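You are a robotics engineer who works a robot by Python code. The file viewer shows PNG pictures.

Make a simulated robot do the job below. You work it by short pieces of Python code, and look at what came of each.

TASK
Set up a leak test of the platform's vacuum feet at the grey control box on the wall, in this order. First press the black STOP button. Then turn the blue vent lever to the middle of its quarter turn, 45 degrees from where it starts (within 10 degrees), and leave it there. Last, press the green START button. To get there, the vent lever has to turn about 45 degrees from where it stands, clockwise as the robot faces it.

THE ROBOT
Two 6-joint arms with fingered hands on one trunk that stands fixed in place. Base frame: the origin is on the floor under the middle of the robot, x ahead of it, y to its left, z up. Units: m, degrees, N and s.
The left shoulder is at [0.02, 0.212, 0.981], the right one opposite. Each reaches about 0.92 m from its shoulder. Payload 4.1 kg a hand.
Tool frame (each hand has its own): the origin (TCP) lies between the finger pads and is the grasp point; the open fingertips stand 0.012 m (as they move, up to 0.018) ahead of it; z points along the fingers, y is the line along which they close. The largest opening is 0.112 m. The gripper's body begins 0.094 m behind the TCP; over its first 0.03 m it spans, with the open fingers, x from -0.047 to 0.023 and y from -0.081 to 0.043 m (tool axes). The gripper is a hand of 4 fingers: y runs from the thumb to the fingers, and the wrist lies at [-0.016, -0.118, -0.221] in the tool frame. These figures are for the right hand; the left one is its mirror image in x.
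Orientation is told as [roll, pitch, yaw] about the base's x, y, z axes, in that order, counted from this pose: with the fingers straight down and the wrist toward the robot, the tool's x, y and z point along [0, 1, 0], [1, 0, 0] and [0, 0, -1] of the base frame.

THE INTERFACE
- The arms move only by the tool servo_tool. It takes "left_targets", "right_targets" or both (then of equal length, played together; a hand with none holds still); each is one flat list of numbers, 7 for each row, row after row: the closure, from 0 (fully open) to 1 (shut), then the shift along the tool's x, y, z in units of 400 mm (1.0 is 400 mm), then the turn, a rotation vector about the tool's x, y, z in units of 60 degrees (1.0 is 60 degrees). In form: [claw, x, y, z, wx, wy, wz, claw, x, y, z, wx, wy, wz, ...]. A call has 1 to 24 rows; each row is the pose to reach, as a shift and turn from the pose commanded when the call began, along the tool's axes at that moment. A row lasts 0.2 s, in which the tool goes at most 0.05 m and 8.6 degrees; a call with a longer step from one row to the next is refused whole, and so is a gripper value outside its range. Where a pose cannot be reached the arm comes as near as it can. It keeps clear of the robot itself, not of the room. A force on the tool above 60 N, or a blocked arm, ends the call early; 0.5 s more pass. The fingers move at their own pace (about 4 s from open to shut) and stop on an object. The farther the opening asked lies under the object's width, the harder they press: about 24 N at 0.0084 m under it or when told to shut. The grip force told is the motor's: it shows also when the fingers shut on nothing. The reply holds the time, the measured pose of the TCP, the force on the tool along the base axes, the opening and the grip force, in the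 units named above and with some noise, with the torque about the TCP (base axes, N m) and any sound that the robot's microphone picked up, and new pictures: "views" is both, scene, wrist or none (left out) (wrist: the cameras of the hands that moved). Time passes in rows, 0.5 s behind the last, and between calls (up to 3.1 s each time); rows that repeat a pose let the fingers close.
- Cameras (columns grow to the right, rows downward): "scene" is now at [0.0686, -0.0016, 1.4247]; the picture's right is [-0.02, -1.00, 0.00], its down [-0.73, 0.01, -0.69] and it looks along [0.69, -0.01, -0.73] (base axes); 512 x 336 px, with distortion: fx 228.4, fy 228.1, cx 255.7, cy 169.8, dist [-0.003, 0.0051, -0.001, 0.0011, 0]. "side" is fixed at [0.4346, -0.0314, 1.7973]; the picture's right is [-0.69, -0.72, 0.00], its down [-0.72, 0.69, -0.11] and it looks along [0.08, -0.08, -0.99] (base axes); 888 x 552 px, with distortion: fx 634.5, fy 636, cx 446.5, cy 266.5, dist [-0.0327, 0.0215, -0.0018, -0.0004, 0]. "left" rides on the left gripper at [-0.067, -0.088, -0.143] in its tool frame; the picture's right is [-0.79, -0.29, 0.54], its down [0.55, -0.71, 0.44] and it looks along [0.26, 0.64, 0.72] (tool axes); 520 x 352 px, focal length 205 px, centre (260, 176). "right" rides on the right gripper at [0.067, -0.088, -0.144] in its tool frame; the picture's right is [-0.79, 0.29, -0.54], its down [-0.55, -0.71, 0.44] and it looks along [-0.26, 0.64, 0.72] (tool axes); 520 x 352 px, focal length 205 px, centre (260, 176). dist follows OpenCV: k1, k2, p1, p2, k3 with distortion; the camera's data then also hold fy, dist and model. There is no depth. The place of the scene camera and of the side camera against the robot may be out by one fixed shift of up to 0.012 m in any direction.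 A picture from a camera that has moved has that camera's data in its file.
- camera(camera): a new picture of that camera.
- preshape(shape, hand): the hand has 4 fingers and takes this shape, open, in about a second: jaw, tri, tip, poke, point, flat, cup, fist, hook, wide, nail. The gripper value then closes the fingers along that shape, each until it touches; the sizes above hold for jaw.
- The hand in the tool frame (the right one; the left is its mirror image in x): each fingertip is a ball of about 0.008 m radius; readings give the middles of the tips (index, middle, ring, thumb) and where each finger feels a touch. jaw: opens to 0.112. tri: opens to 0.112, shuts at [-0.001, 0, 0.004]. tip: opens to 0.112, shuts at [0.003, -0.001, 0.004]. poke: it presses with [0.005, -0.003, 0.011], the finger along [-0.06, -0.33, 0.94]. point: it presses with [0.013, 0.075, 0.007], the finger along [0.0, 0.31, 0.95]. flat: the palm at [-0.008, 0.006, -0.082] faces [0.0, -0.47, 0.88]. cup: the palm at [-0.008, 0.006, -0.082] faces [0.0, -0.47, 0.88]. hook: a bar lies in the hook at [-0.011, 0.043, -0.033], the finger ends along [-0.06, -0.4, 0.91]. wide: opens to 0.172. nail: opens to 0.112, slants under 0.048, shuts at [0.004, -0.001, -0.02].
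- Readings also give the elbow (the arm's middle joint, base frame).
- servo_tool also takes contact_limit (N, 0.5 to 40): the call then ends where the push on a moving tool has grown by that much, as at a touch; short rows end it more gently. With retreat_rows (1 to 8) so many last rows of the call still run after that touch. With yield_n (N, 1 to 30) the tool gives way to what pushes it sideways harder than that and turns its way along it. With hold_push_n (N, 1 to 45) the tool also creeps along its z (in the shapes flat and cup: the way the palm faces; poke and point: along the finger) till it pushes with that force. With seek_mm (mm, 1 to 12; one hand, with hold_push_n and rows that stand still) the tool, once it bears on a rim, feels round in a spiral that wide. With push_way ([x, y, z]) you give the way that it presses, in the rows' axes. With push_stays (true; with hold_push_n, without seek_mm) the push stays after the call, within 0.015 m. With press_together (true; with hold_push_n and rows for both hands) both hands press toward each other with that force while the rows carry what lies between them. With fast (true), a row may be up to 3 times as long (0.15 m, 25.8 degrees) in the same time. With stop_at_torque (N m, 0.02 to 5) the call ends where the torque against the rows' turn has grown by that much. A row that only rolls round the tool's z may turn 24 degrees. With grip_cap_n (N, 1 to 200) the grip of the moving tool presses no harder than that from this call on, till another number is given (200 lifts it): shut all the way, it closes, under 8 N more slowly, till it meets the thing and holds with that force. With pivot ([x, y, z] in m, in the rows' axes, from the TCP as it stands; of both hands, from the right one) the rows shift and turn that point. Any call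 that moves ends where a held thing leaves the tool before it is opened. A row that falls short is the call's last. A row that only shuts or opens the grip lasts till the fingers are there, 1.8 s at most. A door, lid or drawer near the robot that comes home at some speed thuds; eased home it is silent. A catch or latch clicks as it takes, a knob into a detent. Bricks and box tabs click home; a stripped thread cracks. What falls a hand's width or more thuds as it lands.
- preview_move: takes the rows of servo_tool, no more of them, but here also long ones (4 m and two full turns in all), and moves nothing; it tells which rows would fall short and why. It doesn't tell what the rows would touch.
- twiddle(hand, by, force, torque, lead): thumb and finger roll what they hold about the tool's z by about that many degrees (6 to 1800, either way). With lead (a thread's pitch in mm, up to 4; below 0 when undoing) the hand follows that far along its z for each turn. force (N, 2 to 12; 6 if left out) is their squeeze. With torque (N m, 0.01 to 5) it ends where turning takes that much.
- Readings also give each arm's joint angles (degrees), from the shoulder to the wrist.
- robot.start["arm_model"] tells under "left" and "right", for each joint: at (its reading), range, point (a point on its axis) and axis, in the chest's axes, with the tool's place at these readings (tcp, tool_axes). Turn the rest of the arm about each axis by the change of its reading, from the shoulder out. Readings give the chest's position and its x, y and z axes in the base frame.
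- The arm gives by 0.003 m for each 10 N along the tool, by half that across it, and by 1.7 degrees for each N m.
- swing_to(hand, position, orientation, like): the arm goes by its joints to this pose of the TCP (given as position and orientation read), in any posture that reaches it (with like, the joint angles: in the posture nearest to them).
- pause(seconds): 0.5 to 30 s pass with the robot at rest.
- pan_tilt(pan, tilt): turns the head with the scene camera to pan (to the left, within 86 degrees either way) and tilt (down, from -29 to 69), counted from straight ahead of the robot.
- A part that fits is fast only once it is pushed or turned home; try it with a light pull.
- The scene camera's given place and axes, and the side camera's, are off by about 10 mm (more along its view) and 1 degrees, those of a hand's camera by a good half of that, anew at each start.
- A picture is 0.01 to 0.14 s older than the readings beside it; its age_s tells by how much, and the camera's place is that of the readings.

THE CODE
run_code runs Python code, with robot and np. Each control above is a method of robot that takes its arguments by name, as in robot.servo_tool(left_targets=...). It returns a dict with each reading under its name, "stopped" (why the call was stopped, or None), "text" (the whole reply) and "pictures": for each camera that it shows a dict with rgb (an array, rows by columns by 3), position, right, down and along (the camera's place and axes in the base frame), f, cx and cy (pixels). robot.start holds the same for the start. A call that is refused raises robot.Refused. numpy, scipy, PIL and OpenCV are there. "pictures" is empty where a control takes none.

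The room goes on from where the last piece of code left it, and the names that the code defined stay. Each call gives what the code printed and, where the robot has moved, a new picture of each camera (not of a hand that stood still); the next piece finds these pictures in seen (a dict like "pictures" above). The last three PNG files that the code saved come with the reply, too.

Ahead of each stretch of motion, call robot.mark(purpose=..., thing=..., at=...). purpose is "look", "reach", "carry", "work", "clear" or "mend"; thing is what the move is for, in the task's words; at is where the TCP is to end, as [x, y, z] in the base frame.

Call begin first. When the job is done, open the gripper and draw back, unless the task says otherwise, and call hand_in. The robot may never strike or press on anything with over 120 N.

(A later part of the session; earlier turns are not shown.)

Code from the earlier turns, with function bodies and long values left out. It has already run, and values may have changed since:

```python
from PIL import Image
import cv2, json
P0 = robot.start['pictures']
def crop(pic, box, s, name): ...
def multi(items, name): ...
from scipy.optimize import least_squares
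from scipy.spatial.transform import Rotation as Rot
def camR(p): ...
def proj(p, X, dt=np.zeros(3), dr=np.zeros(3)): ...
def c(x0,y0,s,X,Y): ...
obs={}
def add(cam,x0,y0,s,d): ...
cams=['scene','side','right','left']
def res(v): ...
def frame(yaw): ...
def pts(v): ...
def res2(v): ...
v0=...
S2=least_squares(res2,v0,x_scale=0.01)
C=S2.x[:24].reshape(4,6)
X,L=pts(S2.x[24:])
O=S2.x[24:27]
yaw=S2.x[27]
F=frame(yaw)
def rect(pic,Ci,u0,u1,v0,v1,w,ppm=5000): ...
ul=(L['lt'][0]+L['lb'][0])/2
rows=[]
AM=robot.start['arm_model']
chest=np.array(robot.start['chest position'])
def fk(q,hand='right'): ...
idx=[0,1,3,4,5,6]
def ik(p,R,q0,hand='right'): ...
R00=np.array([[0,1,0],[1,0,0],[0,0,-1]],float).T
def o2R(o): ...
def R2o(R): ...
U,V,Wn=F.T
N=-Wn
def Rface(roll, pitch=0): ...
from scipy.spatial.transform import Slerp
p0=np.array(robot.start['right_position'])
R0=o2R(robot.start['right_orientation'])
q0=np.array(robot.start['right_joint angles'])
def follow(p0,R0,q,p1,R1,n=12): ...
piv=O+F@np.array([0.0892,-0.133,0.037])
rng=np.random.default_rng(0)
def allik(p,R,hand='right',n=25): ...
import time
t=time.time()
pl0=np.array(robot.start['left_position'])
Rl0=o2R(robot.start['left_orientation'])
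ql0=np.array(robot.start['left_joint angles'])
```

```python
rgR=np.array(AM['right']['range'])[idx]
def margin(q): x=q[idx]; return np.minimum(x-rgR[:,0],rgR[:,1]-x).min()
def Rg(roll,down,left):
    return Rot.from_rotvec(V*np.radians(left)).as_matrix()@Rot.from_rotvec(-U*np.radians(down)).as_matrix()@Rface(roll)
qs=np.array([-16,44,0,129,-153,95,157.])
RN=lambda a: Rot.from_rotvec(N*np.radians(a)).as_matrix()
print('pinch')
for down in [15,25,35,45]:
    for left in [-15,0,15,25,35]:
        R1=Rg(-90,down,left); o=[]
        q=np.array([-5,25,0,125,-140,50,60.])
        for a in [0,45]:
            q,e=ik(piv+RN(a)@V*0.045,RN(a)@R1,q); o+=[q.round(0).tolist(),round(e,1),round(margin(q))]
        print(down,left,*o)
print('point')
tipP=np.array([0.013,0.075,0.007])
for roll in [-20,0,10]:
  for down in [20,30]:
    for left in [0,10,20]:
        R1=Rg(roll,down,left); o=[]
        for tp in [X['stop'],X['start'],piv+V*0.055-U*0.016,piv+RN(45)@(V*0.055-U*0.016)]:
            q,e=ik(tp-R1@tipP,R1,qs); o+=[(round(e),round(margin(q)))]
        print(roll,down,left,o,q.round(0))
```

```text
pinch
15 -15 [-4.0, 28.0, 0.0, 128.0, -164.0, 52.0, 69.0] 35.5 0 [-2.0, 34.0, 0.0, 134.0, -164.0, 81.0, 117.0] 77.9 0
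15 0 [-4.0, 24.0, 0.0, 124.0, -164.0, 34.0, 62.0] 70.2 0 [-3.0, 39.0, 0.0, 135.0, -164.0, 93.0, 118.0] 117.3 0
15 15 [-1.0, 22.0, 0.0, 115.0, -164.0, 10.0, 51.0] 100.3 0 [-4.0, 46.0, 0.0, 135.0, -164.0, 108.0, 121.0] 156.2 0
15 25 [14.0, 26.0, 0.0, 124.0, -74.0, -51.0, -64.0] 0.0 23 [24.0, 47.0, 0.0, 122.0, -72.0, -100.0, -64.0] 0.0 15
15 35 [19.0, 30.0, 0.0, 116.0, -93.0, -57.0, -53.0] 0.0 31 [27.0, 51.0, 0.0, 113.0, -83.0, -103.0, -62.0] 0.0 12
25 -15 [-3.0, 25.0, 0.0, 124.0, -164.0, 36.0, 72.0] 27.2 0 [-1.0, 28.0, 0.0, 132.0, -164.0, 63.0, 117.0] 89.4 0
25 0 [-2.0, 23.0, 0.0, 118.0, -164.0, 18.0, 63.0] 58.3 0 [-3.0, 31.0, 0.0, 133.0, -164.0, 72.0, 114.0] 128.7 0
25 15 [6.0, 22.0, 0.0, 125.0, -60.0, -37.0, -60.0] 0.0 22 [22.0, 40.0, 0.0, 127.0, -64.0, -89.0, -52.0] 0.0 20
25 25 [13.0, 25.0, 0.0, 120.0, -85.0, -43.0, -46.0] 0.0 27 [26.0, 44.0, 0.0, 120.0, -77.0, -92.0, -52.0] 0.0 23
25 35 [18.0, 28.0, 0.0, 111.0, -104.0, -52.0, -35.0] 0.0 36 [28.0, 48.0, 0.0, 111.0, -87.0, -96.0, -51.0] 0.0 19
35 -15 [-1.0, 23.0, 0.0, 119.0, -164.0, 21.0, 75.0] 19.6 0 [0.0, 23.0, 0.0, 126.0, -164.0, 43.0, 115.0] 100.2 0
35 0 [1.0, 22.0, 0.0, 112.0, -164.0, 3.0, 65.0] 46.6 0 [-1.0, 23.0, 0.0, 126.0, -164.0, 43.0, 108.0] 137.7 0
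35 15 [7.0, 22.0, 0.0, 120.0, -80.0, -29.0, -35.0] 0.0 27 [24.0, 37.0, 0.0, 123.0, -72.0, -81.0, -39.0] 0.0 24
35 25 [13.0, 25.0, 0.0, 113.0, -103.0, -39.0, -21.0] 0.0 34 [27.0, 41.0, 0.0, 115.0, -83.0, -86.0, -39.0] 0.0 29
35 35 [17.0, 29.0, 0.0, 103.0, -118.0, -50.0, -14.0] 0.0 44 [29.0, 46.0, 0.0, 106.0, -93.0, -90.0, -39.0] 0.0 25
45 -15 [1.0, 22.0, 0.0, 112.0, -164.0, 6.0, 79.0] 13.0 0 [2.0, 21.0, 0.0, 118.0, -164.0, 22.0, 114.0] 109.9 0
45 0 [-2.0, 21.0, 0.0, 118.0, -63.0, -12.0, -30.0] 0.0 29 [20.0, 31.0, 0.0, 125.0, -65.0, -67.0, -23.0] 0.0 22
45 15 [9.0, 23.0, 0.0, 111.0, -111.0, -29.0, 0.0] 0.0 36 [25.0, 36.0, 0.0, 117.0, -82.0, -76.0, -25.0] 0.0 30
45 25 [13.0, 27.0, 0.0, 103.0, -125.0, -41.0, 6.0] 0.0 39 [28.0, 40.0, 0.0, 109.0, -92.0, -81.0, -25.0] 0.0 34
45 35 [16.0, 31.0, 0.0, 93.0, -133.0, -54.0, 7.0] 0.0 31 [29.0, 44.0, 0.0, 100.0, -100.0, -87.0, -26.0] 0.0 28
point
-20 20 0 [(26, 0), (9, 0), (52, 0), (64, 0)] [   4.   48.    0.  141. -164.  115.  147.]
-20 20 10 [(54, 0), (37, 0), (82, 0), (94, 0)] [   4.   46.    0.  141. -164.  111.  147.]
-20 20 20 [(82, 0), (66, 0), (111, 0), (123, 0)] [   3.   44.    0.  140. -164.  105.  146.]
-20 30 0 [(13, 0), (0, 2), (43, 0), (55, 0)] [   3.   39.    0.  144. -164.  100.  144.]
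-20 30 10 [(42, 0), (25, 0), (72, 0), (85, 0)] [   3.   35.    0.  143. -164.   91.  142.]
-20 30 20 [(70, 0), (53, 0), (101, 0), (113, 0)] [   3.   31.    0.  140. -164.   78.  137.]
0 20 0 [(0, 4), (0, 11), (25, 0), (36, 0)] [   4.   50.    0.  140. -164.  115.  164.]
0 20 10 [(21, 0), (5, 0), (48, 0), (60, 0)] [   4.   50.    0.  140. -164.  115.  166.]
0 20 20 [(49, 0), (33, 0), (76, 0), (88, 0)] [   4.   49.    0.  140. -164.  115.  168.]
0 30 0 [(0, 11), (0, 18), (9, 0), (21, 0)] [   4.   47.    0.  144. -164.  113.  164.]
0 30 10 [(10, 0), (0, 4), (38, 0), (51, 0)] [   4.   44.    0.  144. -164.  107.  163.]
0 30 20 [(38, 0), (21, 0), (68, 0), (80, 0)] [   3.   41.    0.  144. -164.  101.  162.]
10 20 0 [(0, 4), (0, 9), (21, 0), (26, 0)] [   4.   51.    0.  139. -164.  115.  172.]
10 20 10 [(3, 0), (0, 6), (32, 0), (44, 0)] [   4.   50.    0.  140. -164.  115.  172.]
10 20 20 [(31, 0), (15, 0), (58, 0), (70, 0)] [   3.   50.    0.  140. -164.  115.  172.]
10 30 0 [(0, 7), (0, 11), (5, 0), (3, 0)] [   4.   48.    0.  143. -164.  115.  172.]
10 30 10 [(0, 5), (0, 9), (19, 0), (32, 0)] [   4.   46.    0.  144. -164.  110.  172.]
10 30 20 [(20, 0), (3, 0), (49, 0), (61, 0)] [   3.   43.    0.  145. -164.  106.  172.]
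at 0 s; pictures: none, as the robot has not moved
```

```python
tipK=np.array([0.005,-0.003,0.011])
qA=np.array([-3,31,0,135,-19,-70,-105.])
def panel(P): return (np.atleast_2d(P)-O)@F
corn=np.array([[x,y,z] for x in(-0.052,0.026) for y in(-0.061,0.045) for z in(-0.142,0.011)]+[[0.067,-0.088,-0.144]])
for roll in [-90,-70,-50]:
  for down,left in [(0,0),(0,10),(0,18),(-5,15),(8,12)]:
    R1=Rg(roll,down,left); o=[]
    fd=R1@np.array([-0.06,-0.33,0.94]); 
    for tp in [X['stop']+Wn*0.07,X['stop'],X['start']]:
        q,e=ik(tp-R1@tipK,R1,qA); o+=[q[idx].round(0).astype(int).tolist(),(round(e),round(margin(q)))]
    print(roll,down,left,'finger off',round(np.degrees(np.arccos(fd@N/np.linalg.norm(fd)))),*o)
print('lever')
for down,left in [(0,0),(8,0),(15,0),(0,8),(8,8),(15,8)]:
    R1=Rg(-90,down,left); q=qA; o=[]
    for a,w in [(0,0.06),(0,0),(22,0),(45,0),(52,0),(45,0.06)]:
        q,e=ik(piv+RN(a)@V*0.045+Wn*w,RN(a)@R1,q); o+=[q[idx].round(0).astype(int).tolist(),(round(e),round(margin(q)))]
    print(down,left,*o)
R1=Rg(-90,0,12); q1,e=ik(X['stop']+Wn*0.07-R1@tipK,R1,qA)
for s in np.linspace(0,1,11):
    p,R,J=fk(q0+(q1-q0)*s); print(round(s,1),p.round(3),'min w',panel(p+corn@R.T)[:,2].min().round(3),J[3].round(2),J[5].round(2))
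```

```text
-90 0 0 finger off 20 [-29, 27, 129, 10, -59, -113] (0, 18) [-22, 31, 118, 2, -52, -110] (0, 29) [-29, 39, 107, 12, -49, -115] (0, 40)
-90 0 10 finger off 10 [-21, 24, 133, -10, -57, -103] (0, 14) [-15, 30, 121, -19, -51, -98] (0, 26) [-24, 37, 111, -8, -48, -103] (0, 36)
-90 0 18 finger off 4 [-15, 23, 134, -27, -56, -95] (0, 13) [-9, 29, 121, -36, -52, -88] (0, 26) [-19, 36, 113, -26, -48, -92] (0, 34)
-90 -5 15 finger off 9 [-16, 26, 135, -22, -64, -102] (0, 12) [-11, 31, 122, -30, -58, -96] (0, 25) [-20, 38, 114, -20, -55, -100] (0, 33)
-90 8 12 finger off 8 [-21, 21, 130, -13, -44, -96] (0, 17) [-15, 27, 118, -23, -39, -89] (0, 29) [-23, 34, 108, -11, -35, -95] (0, 39)
-70 0 0 finger off 20 [-26, 33, 133, 4, -80, -94] (0, 14) [-20, 36, 121, -3, -71, -92] (0, 26) [-28, 43, 110, 5, -68, -95] (0, 37)
-70 0 10 finger off 10 [-19, 30, 136, -13, -77, -88] (0, 11) [-13, 34, 123, -20, -70, -83] (0, 24) [-22, 41, 114, -11, -66, -86] (0, 33)
-70 0 18 finger off 4 [-12, 29, 136, -28, -75, -82] (0, 11) [-7, 34, 122, -34, -69, -76] (0, 25) [-17, 40, 114, -25, -66, -79] (0, 33)
-70 -5 15 finger off 5 [-13, 32, 136, -25, -83, -88] (0, 11) [-8, 36, 123, -31, -76, -83] (0, 24) [-18, 42, 115, -22, -73, -85] (0, 32)
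-70 8 12 finger off 13 [-19, 25, 134, -13, -64, -82] (0, 13) [-13, 30, 121, -21, -58, -76] (0, 26) [-22, 37, 112, -11, -54, -81] (0, 35)
-50 0 0 finger off 20 [-26, 40, 132, 5, -98, -77] (0, 15) [-19, 42, 120, -2, -89, -76] (0, 26) [-27, 49, 109, 6, -84, -79] (0, 31)
-50 0 10 finger off 12 [-19, 37, 135, -11, -96, -73] (0, 12) [-13, 40, 122, -17, -87, -70] (0, 25) [-22, 46, 113, -8, -83, -72] (0, 32)
-50 0 18 finger off 10 [-13, 35, 136, -24, -93, -70] (0, 11) [-8, 39, 122, -29, -85, -64] (0, 25) [-17, 45, 114, -20, -81, -66] (0, 33)
-50 -5 15 finger off 5 [-13, 39, 136, -23, -101, -75] (0, 11) [-9, 42, 122, -28, -92, -69] (0, 23) [-18, 48, 113, -19, -88, -71] (0, 27)
-50 8 12 finger off 18 [-20, 31, 135, -9, -83, -68] (0, 12) [-14, 35, 122, -15, -75, -64] (0, 25) [-22, 42, 113, -7, -71, -67] (0, 34)
lever
0 0 [-6, 30, 147, -14, -79, -108] (0, 0) [-2, 32, 136, -19, -71, -105] (0, 11) [3, 39, 137, -26, -92, -89] (0, 10) [5, 48, 135, -26, -112, -73] (0, 3) [5, 49, 134, -25, -115, -67] (4, 0) [5, 44, 147, -28, -115, -77] (14, 0)
8 0 [-8, 24, 145, -11, -66, -102] (0, 2) [-4, 28, 134, -17, -59, -99] (0, 13) [4, 34, 137, -27, -81, -82] (0, 10) [8, 43, 136, -31, -102, -67] (0, 11) [8, 46, 135, -30, -109, -63] (0, 6) [7, 43, 147, -32, -112, -73] (7, 0)
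15 0 [-9, 20, 142, -9, -54, -97] (0, 5) [-5, 25, 131, -16, -48, -94] (0, 16) [4, 30, 135, -29, -71, -75] (0, 12) [10, 39, 136, -35, -94, -61] (0, 11) [11, 42, 135, -36, -101, -57] (0, 12) [10, 38, 147, -36, -102, -67] (6, 0)
0 8 [2, 28, 147, -30, -75, -105] (0, 0) [4, 31, 135, -34, -68, -100] (0, 12) [10, 39, 135, -40, -91, -88] (0, 12) [11, 50, 133, -41, -113, -77] (0, 2) [12, 50, 132, -40, -115, -71] (10, 0) [13, 45, 145, -46, -115, -83] (14, 0)
8 8 [-1, 23, 145, -28, -63, -97] (0, 2) [2, 27, 133, -33, -57, -92] (0, 14) [10, 34, 135, -41, -81, -80] (0, 12) [14, 45, 134, -44, -105, -70] (0, 10) [14, 49, 132, -44, -111, -66] (0, 4) [14, 44, 146, -47, -113, -78] (0, 1)
15 8 [-2, 19, 142, -27, -52, -90] (0, 5) [1, 24, 131, -34, -47, -85] (0, 16) [10, 31, 134, -44, -72, -72] (0, 13) [16, 41, 133, -48, -97, -63] (0, 14) [16, 45, 132, -48, -104, -60] (0, 11) [16, 39, 146, -50, -104, -71] (0, 1)
0.0 [ 0.456 -0.28   1.189] min w 0.118 [ 0.06 -0.32  1.34] [ 0.34 -0.27  1.41]
0.1 [ 0.484 -0.243  1.162] min w 0.089 [ 0.07 -0.32  1.34] [ 0.36 -0.26  1.38]
0.2 [ 0.508 -0.207  1.137] min w 0.068 [ 0.08 -0.31  1.34] [ 0.37 -0.24  1.34]
0.3 [ 0.529 -0.173  1.114] min w 0.056 [ 0.1  -0.3   1.33] [ 0.38 -0.23  1.31]
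0.4 [ 0.547 -0.142  1.095] min w 0.052 [ 0.11 -0.3   1.33] [ 0.39 -0.22  1.28]
0.5 [ 0.562 -0.114  1.08 ] min w 0.053 [ 0.13 -0.29  1.33] [ 0.39 -0.21  1.24]
0.6 [ 0.574 -0.093  1.069] min w 0.057 [ 0.14 -0.29  1.33] [ 0.39 -0.2   1.21]
0.7 [ 0.583 -0.078  1.063] min w 0.053 [ 0.15 -0.28  1.32] [ 0.39 -0.2   1.17]
0.8 [ 0.589 -0.071  1.061] min w 0.051 [ 0.17 -0.28  1.32] [ 0.38 -0.19  1.14]
0.9 [ 0.591 -0.072  1.062] min w 0.057 [ 0.18 -0.27  1.31] [ 0.37 -0.19  1.11]
1.0 [ 0.589 -0.082  1.066] min w 0.069 [ 0.19 -0.26  1.31] [ 0.36 -0.19  1.08]
at 0 s; pictures: none, as the robot has not moved
```

```python
Rk=Rg(-90,3,12); pre=X['stop']+Wn*0.07-Rk@tipK
robot.mark(purpose='reach',thing='black STOP button',at=pre.tolist())
r=robot.preshape(shape='poke',hand='right'); print(r['text'])
r=robot.swing_to(hand='right',position=pre.tolist(),orientation=R2o(Rk).tolist(),like=[-20,23,0,132,-13,-52,-99]); print(r['text'])
print(pre,R2o(Rk))
```

```text
t: 1.6
left_position: [0.3801, 0.0996, 1.2091]
left_orientation: [-0.1, 0.1, -11.9]
left_force: [-0.7, 0.0, -0.2]
left_moment: [0.01, 0.06, -0.03]
left_grip_width: 0.1114
left_gripper_force: 0.0
left_shape: jaw
left_fingertips: [[-0.0118, 0.0632, 0.0039], [0.0117, 0.0639, 0.0033], [0.0345, 0.0629, 0.0], [-0.0004, -0.064, 0.002]]
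left_joint angles: [-50.5, 0.4, 0.0, 99.3, -36.8, 67.4, 42.8]
left_elbow: [0.0444, 0.3104, 1.3354]
right_position: [0.457, -0.2797, 1.1892]
right_orientation: [0.0, 0.0, -11.8]
right_force: [0.1, -0.5, 0.5]
right_moment: [0.01, 0.0, 0.0]
right_grip_width: 0.0002
right_gripper_force: 0.1
right_shape: poke
right_fingertips: [[0.0058, 0.0044, 0.0049], [-0.0112, -0.014, -0.0308], [-0.027, -0.0201, -0.0418], [0.0131, 0.0006, -0.0407]]
right_joint angles: [-24.0, 0.7, 0.0, 94.5, -41.6, 63.8, 41.0]
right_elbow: [0.0546, -0.3224, 1.3361]
chest position: [-0.0011, 0.0008, 0.9811]
chest axes: [[1.0, 0.0, 0.0], [0.0, 1.0, 0.0], [0.0, 0.0, 1.0]]
head pan, tilt: [-0.9, 46.6]
t: 4.7
left_position: [0.3802, 0.0996, 1.2091]
left_orientation: [-0.1, 0.1, -11.9]
left_force: [-0.6, -0.1, -0.1]
left_moment: [-0.02, -0.02, -0.02]
left_grip_width: 0.1114
left_gripper_force: 0.1
left_shape: jaw
left_fingertips: [[-0.0118, 0.0632, 0.0039], [0.0117, 0.0639, 0.0033], [0.0345, 0.0629, 0.0], [-0.0004, -0.064, 0.002]]
left_joint angles: [-50.5, 0.4, 0.0, 99.3, -36.8, 67.4, 42.8]
left_elbow: [0.0444, 0.3104, 1.3354]
right_position: [0.5896, -0.081, 1.0673]
right_orientation: [-87.1, 0.0, 86.3]
right_force: [-0.1, 0.4, -0.6]
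right_moment: [-0.02, 0.0, 0.02]
right_grip_width: 0.0002
right_gripper_force: 0.2
right_shape: poke
right_fingertips: [[0.006, 0.0003, 0.0041], [-0.0104, -0.0163, -0.0354], [-0.0269, -0.021, -0.0451], [0.007, -0.0022, -0.0453]]
right_joint angles: [-20.7, 22.6, 0.0, 132.0, -12.9, -52.1, -99.8]
right_elbow: [0.1858, -0.2632, 1.3103]
chest position: [-0.0011, 0.0008, 0.9811]
chest axes: [[1.0, 0.0, -0.0001], [0.0, 1.0, 0.0], [0.0001, 0.0, 1.0]]
head pan, tilt: [-0.9, 46.6]
[ 0.58910848 -0.08170915  1.06630726] [-8.70000000e+01 -2.54444375e-14  8.64609756e+01]
at 5 s; pictures: scene, right, side
```

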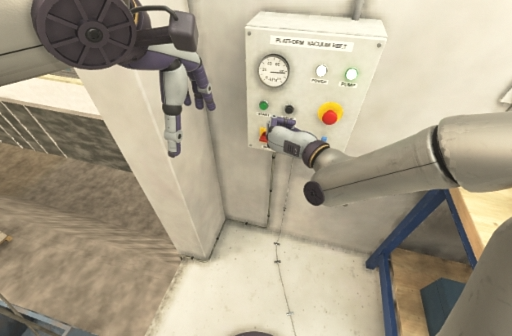

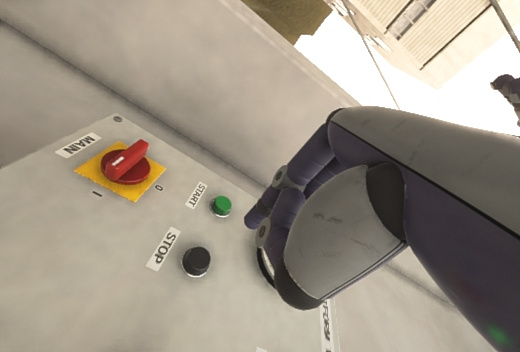

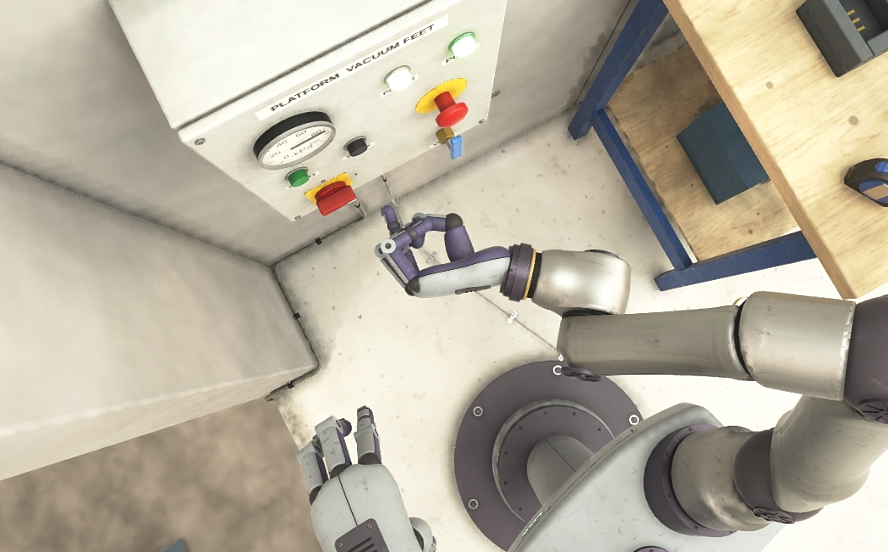

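```python
P1=dict(seen); rr=robot.camera(camera='left'); P1['left']=rr['pictures']['left']; r1=r
def pose(r): return np.array(r['right_position']), o2R(r['right_orientation'])
p,R=pose(r1); tip1=p+R@np.array(r1['right_fingertips'][0]); print(tip1)
def ann(pic,Ci,box,s,ptsl):
    im=np.array(Image.fromarray(np.asarray(pic['rgb']).astype(np.uint8)).crop(box).resize(((box[2]-box[0])*s,(box[3]-box[1])*s),Image.BICUBIC))
    for P,rad in ptsl:
        q=(proj(pic,P,Ci[:3],Ci[3:])[0]-box[:2])*s; d=(P-np.array(pic['position']))@np.array(pic['along'])
        cv2.drawMarker(im,(int(q[0]),int(q[1])),(255,0,255),cv2.MARKER_CROSS,9,1)
        if rad: cv2.circle(im,(int(q[0]),int(q[1])),int(rad/d*pic['f']*s),(0,255,255),1)
    return im
def hs(ims,name):
    H=max(i.shape[0] for i in ims); Image.fromarray(np.hstack([np.pad(i,((0,H-i.shape[0]),(0,0),(0,0))) for i in ims])).save(name)
pl=[(tip1,0.008),(X['stop'],0),(X['start'],0),(X['BL'],0)]
hs([ann(P1['right'],C[2],(100,105,290,290),6,pl)],'a.png')
hs([ann(P1['side'],C[1],(365,190,425,260),10,pl),ann(P1['scene'],C[0],(255,95,305,145),12,pl)],'b.png')
hs([ann(P1['left'],C[3],(260,65,370,165),9,pl)],'c.png')
```

```text
[ 0.59340265 -0.08094528  1.06110025]
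at 5 s; pictures: a.png, b.png, c.png
```

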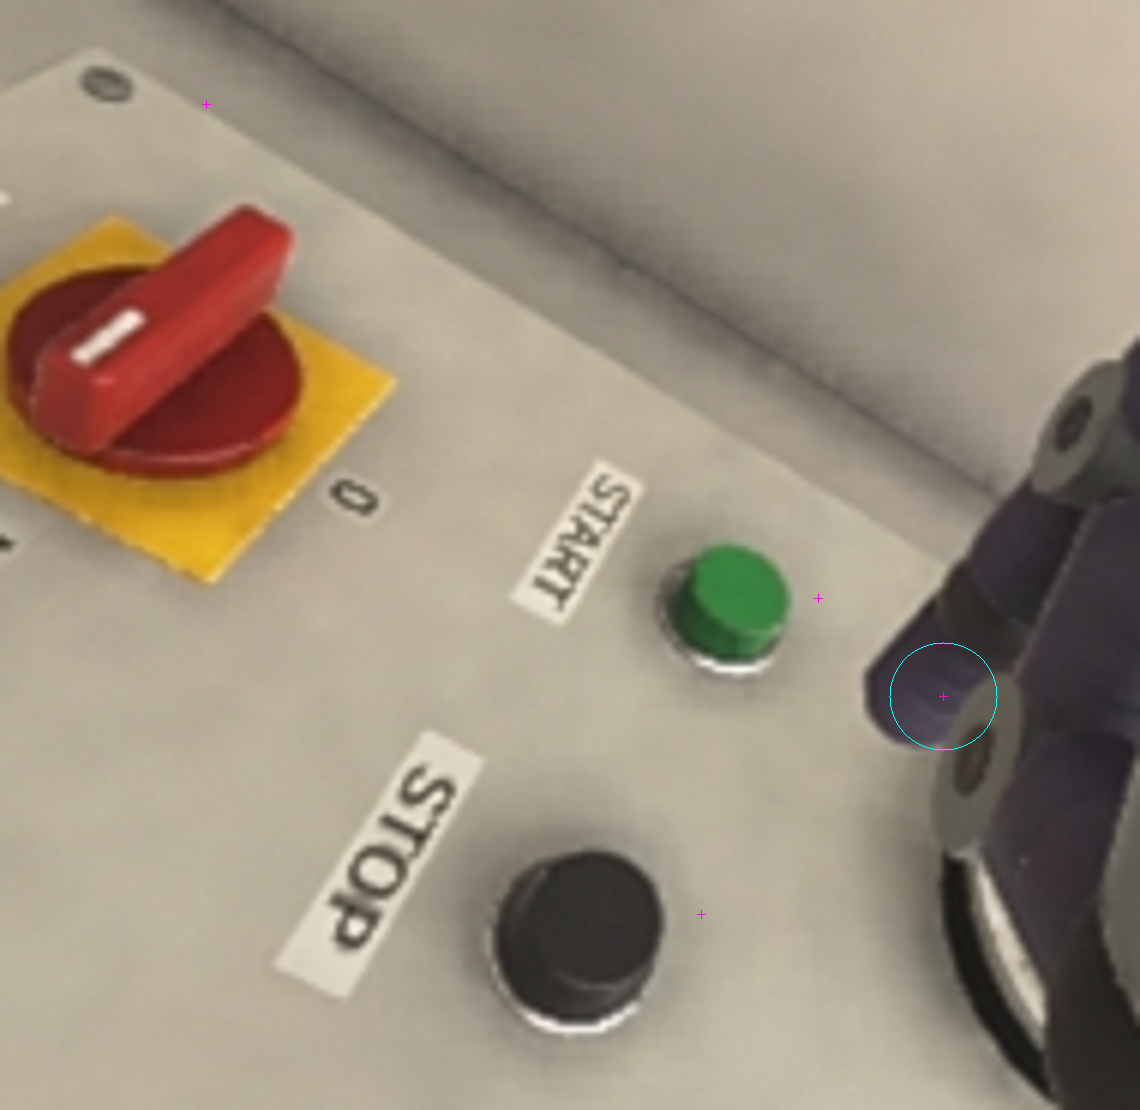

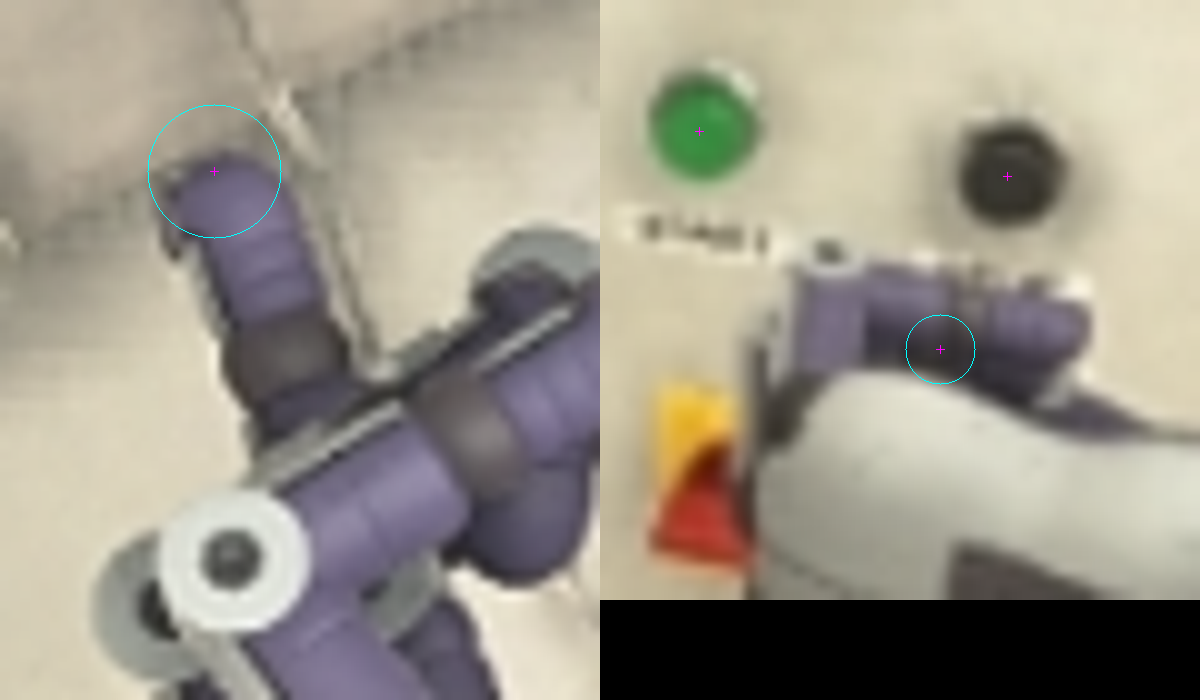

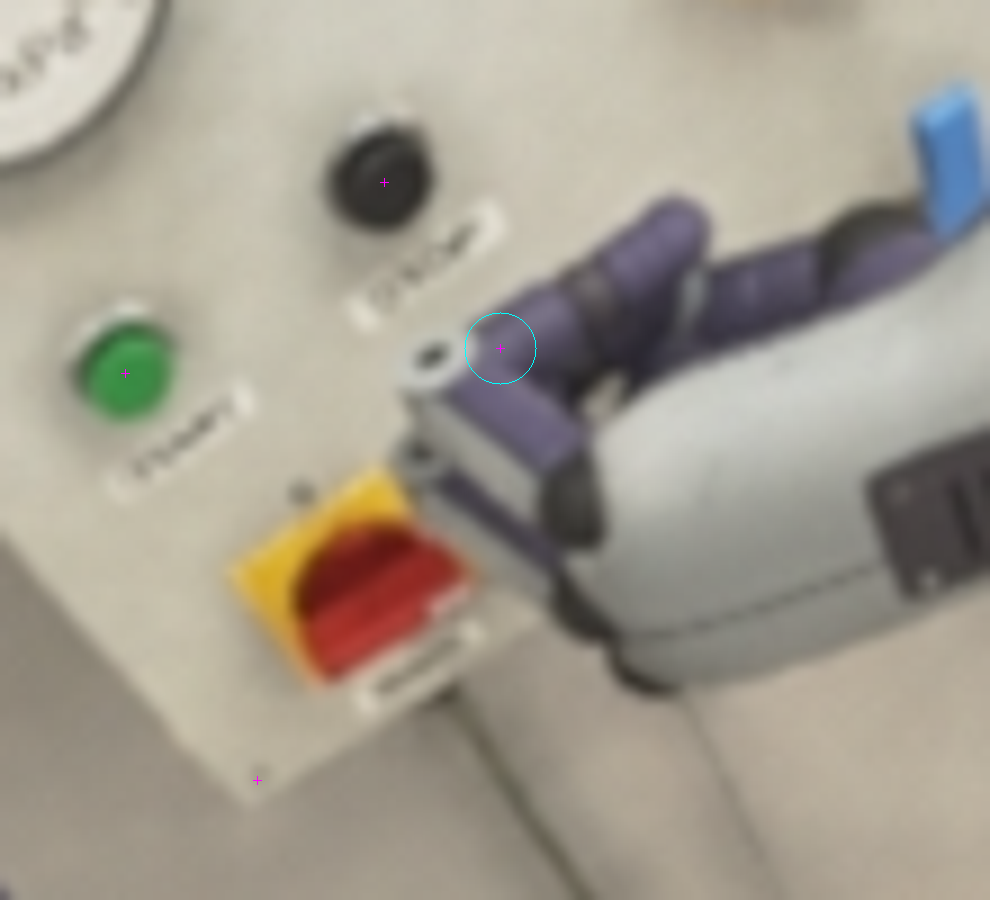

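```python
OB=[]  # (cam, pic, key or 3D point, uv, sigma)
for (cam,k),uv in obs.items(): OB.append((cam,P0[cam],k,np.array(uv),0.4 if k!='estop' else 1.5))
def addo(cam,pic,x0,y0,s,items,sig=0.5):
    for k,(a,b) in items: OB.append((cam,pic,k,np.array(c(x0,y0,s,a,b)),sig))
addo('right',P1['right'],100,105,6,[('BL',(106,84)),('start',(740,594)),('stop',(598,918))])
addo('right',P1['right'],100,105,6,[(tip1,(917,693))],1.0)
addo('side',P1['side'],365,190,10,[(tip1,(232,215))],1.0)
ft=[p0+R0@np.array(t) for t in robot.start['right_fingertips']]
addo('right',P0['right'],50,0,4,[(ft[0],(868,655)),(ft[1],(937,703)),(ft[2],(1016,744))],1.0)
def res3(v):
    C=v[:24].reshape(4,6); X,_=pts(v[24:]); r=[]
    for cam,pic,k,uv,sg in OB:
        i=cams.index(cam); r+=list((proj(pic,X[k] if isinstance(k,str) else k,C[i,:3],C[i,3:])[0]-uv)/sg)
    for i in range(4):
        s=1 if i<2 else 0.55
        r+=list(C[i,:3]/(np.array([0.007,0.007,0.012])*s))+list(C[i,3:]/(np.radians(0.7)*s))
    for f in EXTRA: r.append(f(X))
    return np.array(r)
EXTRA=[]
def refit():
    global S2,C,X,L,O,yaw,F,U,V,Wn,N
    S2=least_squares(res3,S2.x,x_scale=0.01); C=S2.x[:24].reshape(4,6); X,L=pts(S2.x[24:]); O=S2.x[24:27]; yaw=S2.x[27]; F=frame(yaw); U,V,Wn=F.T; N=-Wn
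    print(np.degrees(yaw),O,S2.cost,'sd',np.sqrt(np.diag(np.linalg.inv(S2.jac.T@S2.jac)))[24:28].round(4))
    for k in X: print(k,X[k].round(4),np.round(L[k],4))
    print(C[:,:3].round(4), np.degrees(C[:,3:]).round(2)); print(S2.fun[:2*len(OB)].round(1))
refit()
fl=[pl0+Rl0@np.array(t) for t in robot.start['left_fingertips']]
hs([ann(P0['side'],C[1],(550,35,680,220),5,[(f,0.008) for f in ft]),ann(P0['side'],C[1],(290,395,390,480),6,[(f,0.008) for f in fl])],'a.png')
hs([ann(P0['scene'],C[0],(155,70,225,165),8,[(f,0.008) for f in fl]),ann(P0['scene'],C[0],(370,60,440,145),8,[(f,0.008) for f in ft])],'b.png')
hs([ann(P0['left'],C[3],(200,140,320,330),5,[(f,0.008) for f in fl]),ann(P0['right'],C[2],(205,140,325,345),5,[(f,0.008) for f in ft])],'c.png')
```

```text
-15.666275533305058 [ 0.67947016 -0.13944708  1.05846064] 17.823118970887393 sd [0.0011 0.0005 0.0006 0.0036]
TL [0.7216 0.0108 1.2441] [-0.156   0.1857  0.    ]
TR [ 0.6373 -0.2897  1.2441] [0.156  0.1857 0.    ]
BL [0.7216 0.0108 0.8728] [-0.156  -0.1857  0.    ]
BR [ 0.6373 -0.2897  0.8728] [ 0.156  -0.1857  0.    ]
start [ 0.6987 -0.0304  1.0503] [-0.1101 -0.0081  0.0109]
stop [ 0.677  -0.1077  1.0503] [-0.0299 -0.0081  0.0109]
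estop [ 0.626  -0.2186  1.0562] [ 0.0907 -0.0023  0.0301]
lt [ 0.6148 -0.2163  0.9897] [ 0.0915 -0.0687  0.0415]
lb [ 0.6148 -0.2165  0.9135] [ 0.0916 -0.1449  0.0415]
[[-0.0017  0.     -0.0029]
 [ 0.0013 -0.0008 -0.0069]
 [-0.0005 -0.0005  0.0131]
 [ 0.0009 -0.0003 -0.0062]] [[ 0.22 -0.1  -0.58]
 [ 0.13 -0.48  0.1 ]
 [ 0.06  0.34  0.2 ]
 [ 0.03  0.01  0.3 ]]
[ 0.2  0.1 -0.  -0.4 -0.  -0.6 -0.1  0.5 -0.5  0.8 -0.1  0.2  0.1 -0.
  0.7  0.8 -0.3 -1.4 -0.2  0.1 -0.3  0.3  0.7  0.2 -0.8 -1.1  0.1  0.1
 -0.1  0.1  0.5  0.9  0.1 -0.8 -0.   0.4  0.7  1.2 -0.5 -0.7  0.4 -1.2
 -1.2  0.3  0.1  0.3  0.3 -0.2  0.1  0.3 -0.1 -0.2 -1.   0.4  0.7 -1.
  0.5 -0.4  1.2  0.4 -0.6 -0.  -1.3 -0.5  0.2  1.5  0.3 -0.2  0.2 -0.4
 -0.3  0.4  0.7  0.1  0.2  0.4 -0.4 -0.1  0.4 -0.  -0.9 -0.1]
at 5 s; pictures: a.png, b.png, c.png
```

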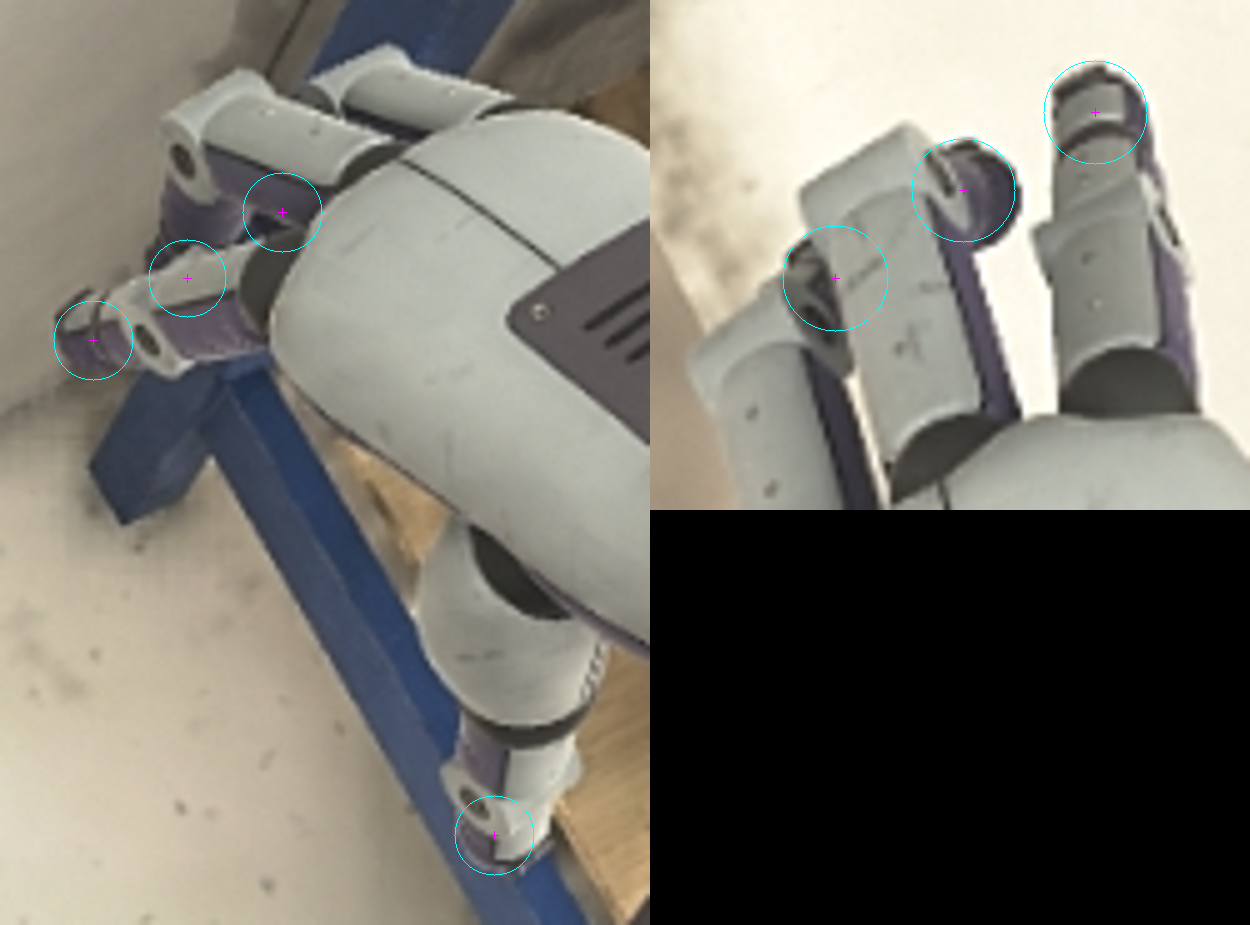

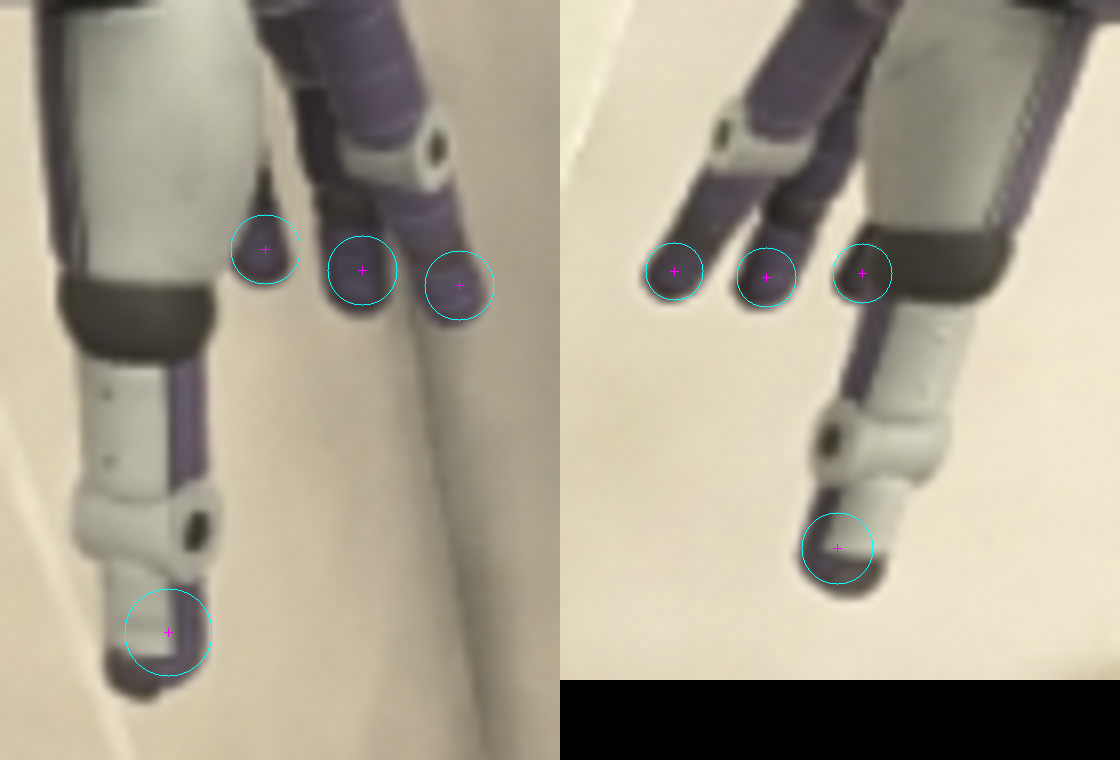

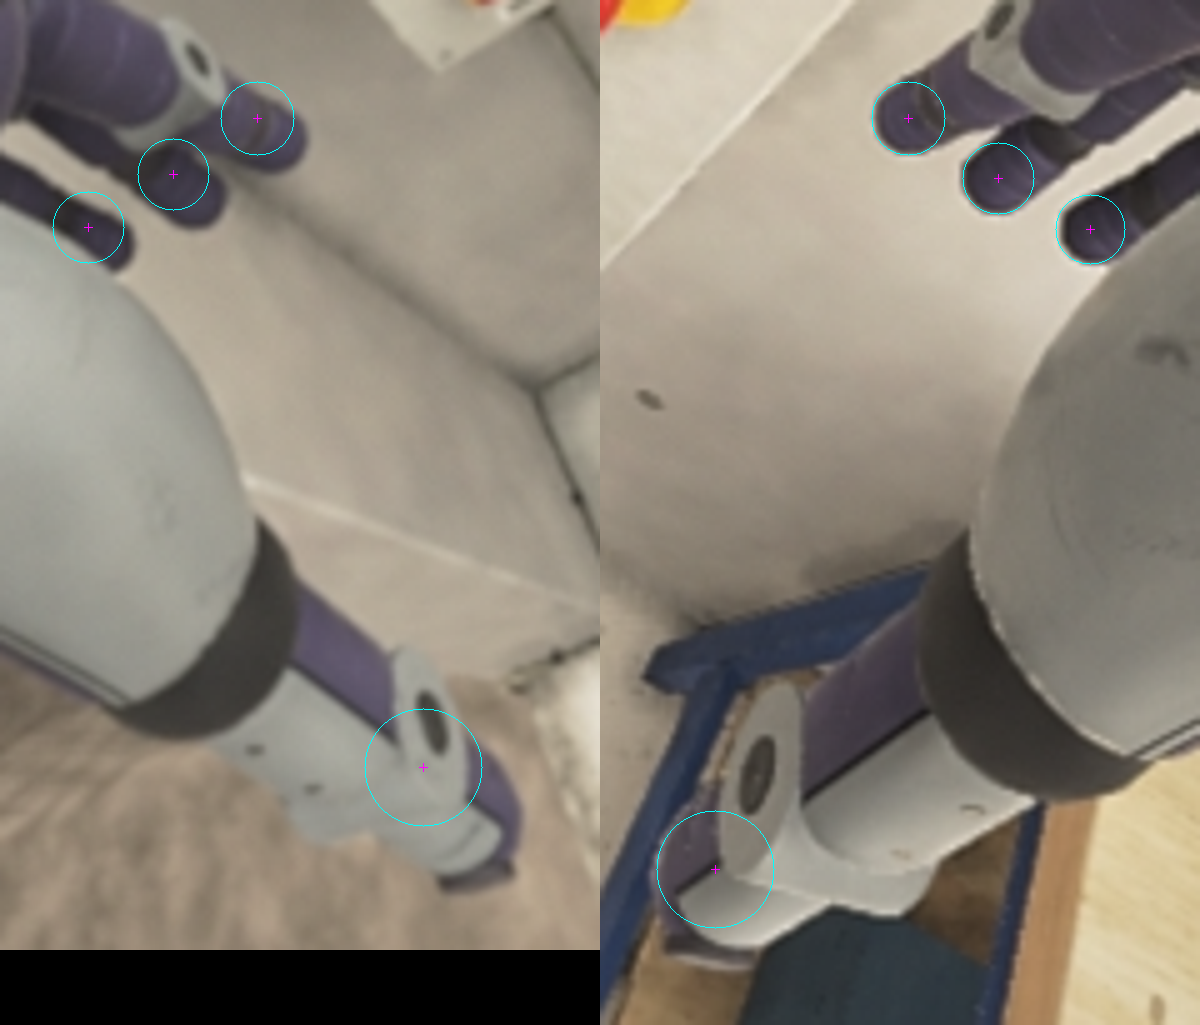

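```python
addo('left',P0['left'],200,140,5,[(fl[0],(272,138)),(fl[1],(192,194)),(fl[2],(101,241))],1.0)
addo('scene',P0['scene'],155,70,8,[(fl[0],(455,291)),(fl[1],(359,282)),(fl[2],(264,258))],1.0)
addo('scene',P0['scene'],370,60,8,[(ft[0],(111,277)),(ft[1],(203,282))],1.0)
refit()
def rows_for(cur,poses,claws):
    p,R=cur; out=[]
    if np.isscalar(claws): claws=[claws]*len(poses)
    for (pp,RR),cl in zip(poses,claws):
        out+=[float(cl)]+list(R.T@(pp-p)/0.4)+list(np.degrees(Rot.from_matrix(R.T@RR).as_rotvec())/60)
    return [float(x) for x in out]
def brief(r):
    for l in r['text'].split('\n'):
        if not l.startswith(('left_','chest','head')): print(l)
    print('stopped:',r['stopped'])
ease=lambda s: s*s*(3-2*s)
ballK=np.array([0.006,0.0003,0.0041])
cur=(pre,Rk)
off=pose(r1)[0]-pre; print('off',off)
tgt=X['stop']+Wn*(0.008+0.010)-Rk@ballK
d=tgt-pre; dn=N*(d@N); dl=d-dn
poses=[(pre+dn*ease(s)+dl*ease(min(1,s*1.3)),Rk) for s in np.linspace(0,1,6)[1:]]
robot.mark(purpose='reach',thing='black STOP button',at=tgt.tolist())
r=robot.servo_tool(right_targets=rows_for(cur,poses,0)); brief(r); print(tgt); cur=poses[-1]
```

```text
-15.674670953983638 [ 0.67952772 -0.1395229   1.05865075] 24.037264089708923 sd [0.001  0.0004 0.0006 0.0035]
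TL [0.7217 0.0107 1.2446] [-0.156   0.1859  0.    ]
TR [ 0.6374 -0.2897  1.2446] [0.156  0.1859 0.    ]
BL [0.7217 0.0107 0.8727] [-0.156  -0.1859  0.    ]
BR [ 0.6374 -0.2897  0.8727] [ 0.156  -0.1859  0.    ]
start [ 0.6989 -0.0304  1.0506] [-0.1103 -0.0081  0.0108]
stop [ 0.6772 -0.1077  1.0506] [-0.03   -0.0081  0.0108]
estop [ 0.6262 -0.2185  1.0566] [ 0.0905 -0.002   0.03  ]
lt [ 0.6149 -0.2163  0.9901] [ 0.0914 -0.0686  0.0414]
lb [ 0.6149 -0.2165  0.9136] [ 0.0916 -0.1451  0.0414]
[[-0.0001 -0.0029 -0.004 ]
 [ 0.0007 -0.0013 -0.007 ]
 [-0.0005 -0.0005  0.0127]
 [-0.0038 -0.0051 -0.0056]] [[ 0.01 -0.23 -0.58]
 [ 0.1  -0.45  0.1 ]
 [ 0.06  0.38  0.21]
 [-0.37  0.42  0.54]]
[-0.1  0.2  0.1 -0.2  0.2 -0.7 -0.1  0.5 -0.5  0.8 -0.2  0.3  0.1 -0.
  0.6  0.8 -0.3 -1.4 -0.1  0.2 -0.3  0.4  0.5  0.2 -0.9 -1.1  0.1  0.1
 -0.   0.1  0.4  0.8  0.2 -0.8  0.1  0.3  0.7  1.4 -0.7 -0.7  0.6 -1.3
 -1.1  0.2  0.1  0.1  0.3 -0.5  0.1  0.2 -0.4  0.1 -1.1  0.2  0.3 -1.3
  0.8  0.1  1.7  0.7 -0.4 -0.  -0.7 -0.4  0.2  1.5  0.1  0.1  0.2 -0.2
 -0.   0.4  0.6  0.1  0.3  0.5 -0.6 -0.1  0.2  0.  -1.1 -0.1 -0.2 -1.
 -1.1 -0.9  0.1  0.3  0.3  0.2  0.2 -0.5 -0.1 -0.2  0.2 -0.2  0.2 -0.1]
off [0.00049152 0.00070915 0.00099274]
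t: 6.1
right_position: [0.6562, -0.1029, 1.0563]
right_orientation: [-87.0, 0.0, 86.3]
right_force: [-0.5, -0.8, 0.1]
right_moment: [0.0, -0.02, 0.01]
right_grip_width: 0.0002
right_gripper_force: 0.0
right_shape: poke
right_fingertips: [[0.006, 0.0003, 0.0041], [-0.0104, -0.0163, -0.0354], [-0.0269, -0.021, -0.0451], [0.007, -0.0022, -0.0453]]
right_joint angles: [-13.7, 29.1, 0.0, 120.6, -22.9, -48.3, -93.7]
right_elbow: [0.2275, -0.2708, 1.2854]
right joints allow a turn about the tool's z of: [300.0, -30.0]
stopped: None
[ 0.6560945  -0.10290791  1.05677482]
at 6 s; pictures: scene, right, side
```

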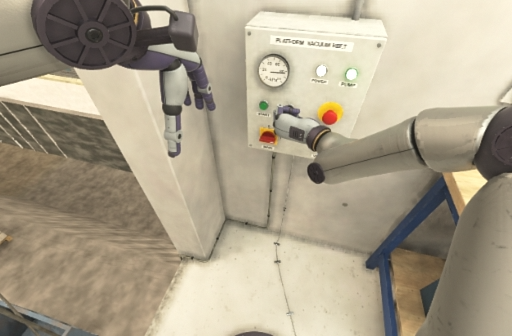

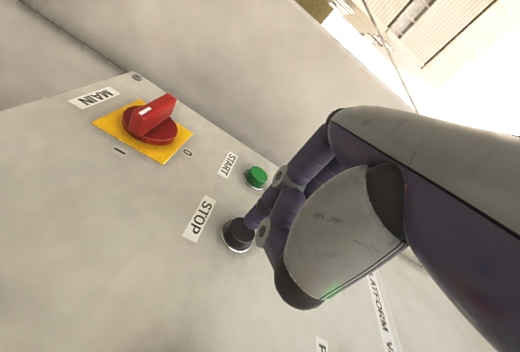

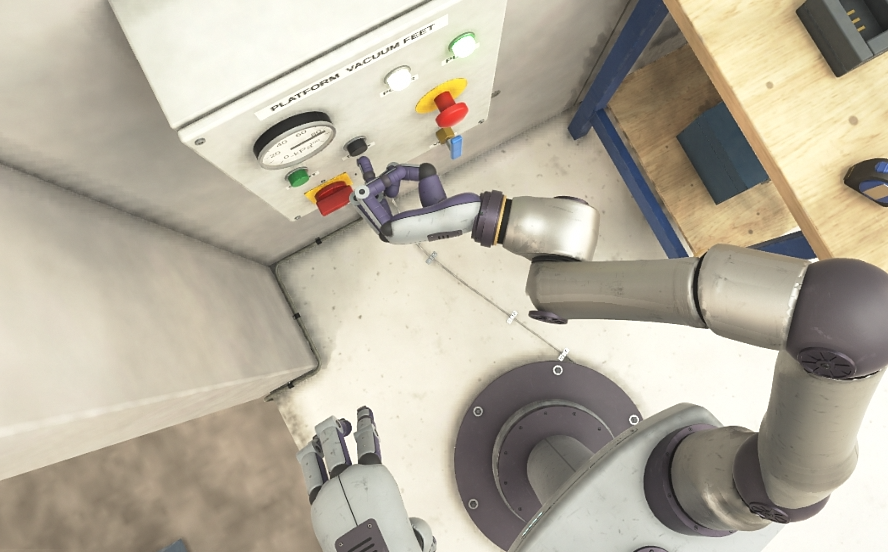

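```python
P2=dict(seen); p,R=pose(r); tip2=p+R@np.array(r['right_fingertips'][0])
pl=[(tip2,0.008),(X['stop'],0),(X['start'],0),(X['BL'],0),(tip2+N*0.018,0.001)]
hs([ann(P2['right'],C[2],(120,65,290,270),5,pl)],'a.png')
hs([ann(P2['side'],C[1],(330,125,400,195),10,pl)],'b.png')
```

```text
at 6 s; pictures: a.png, b.png
```

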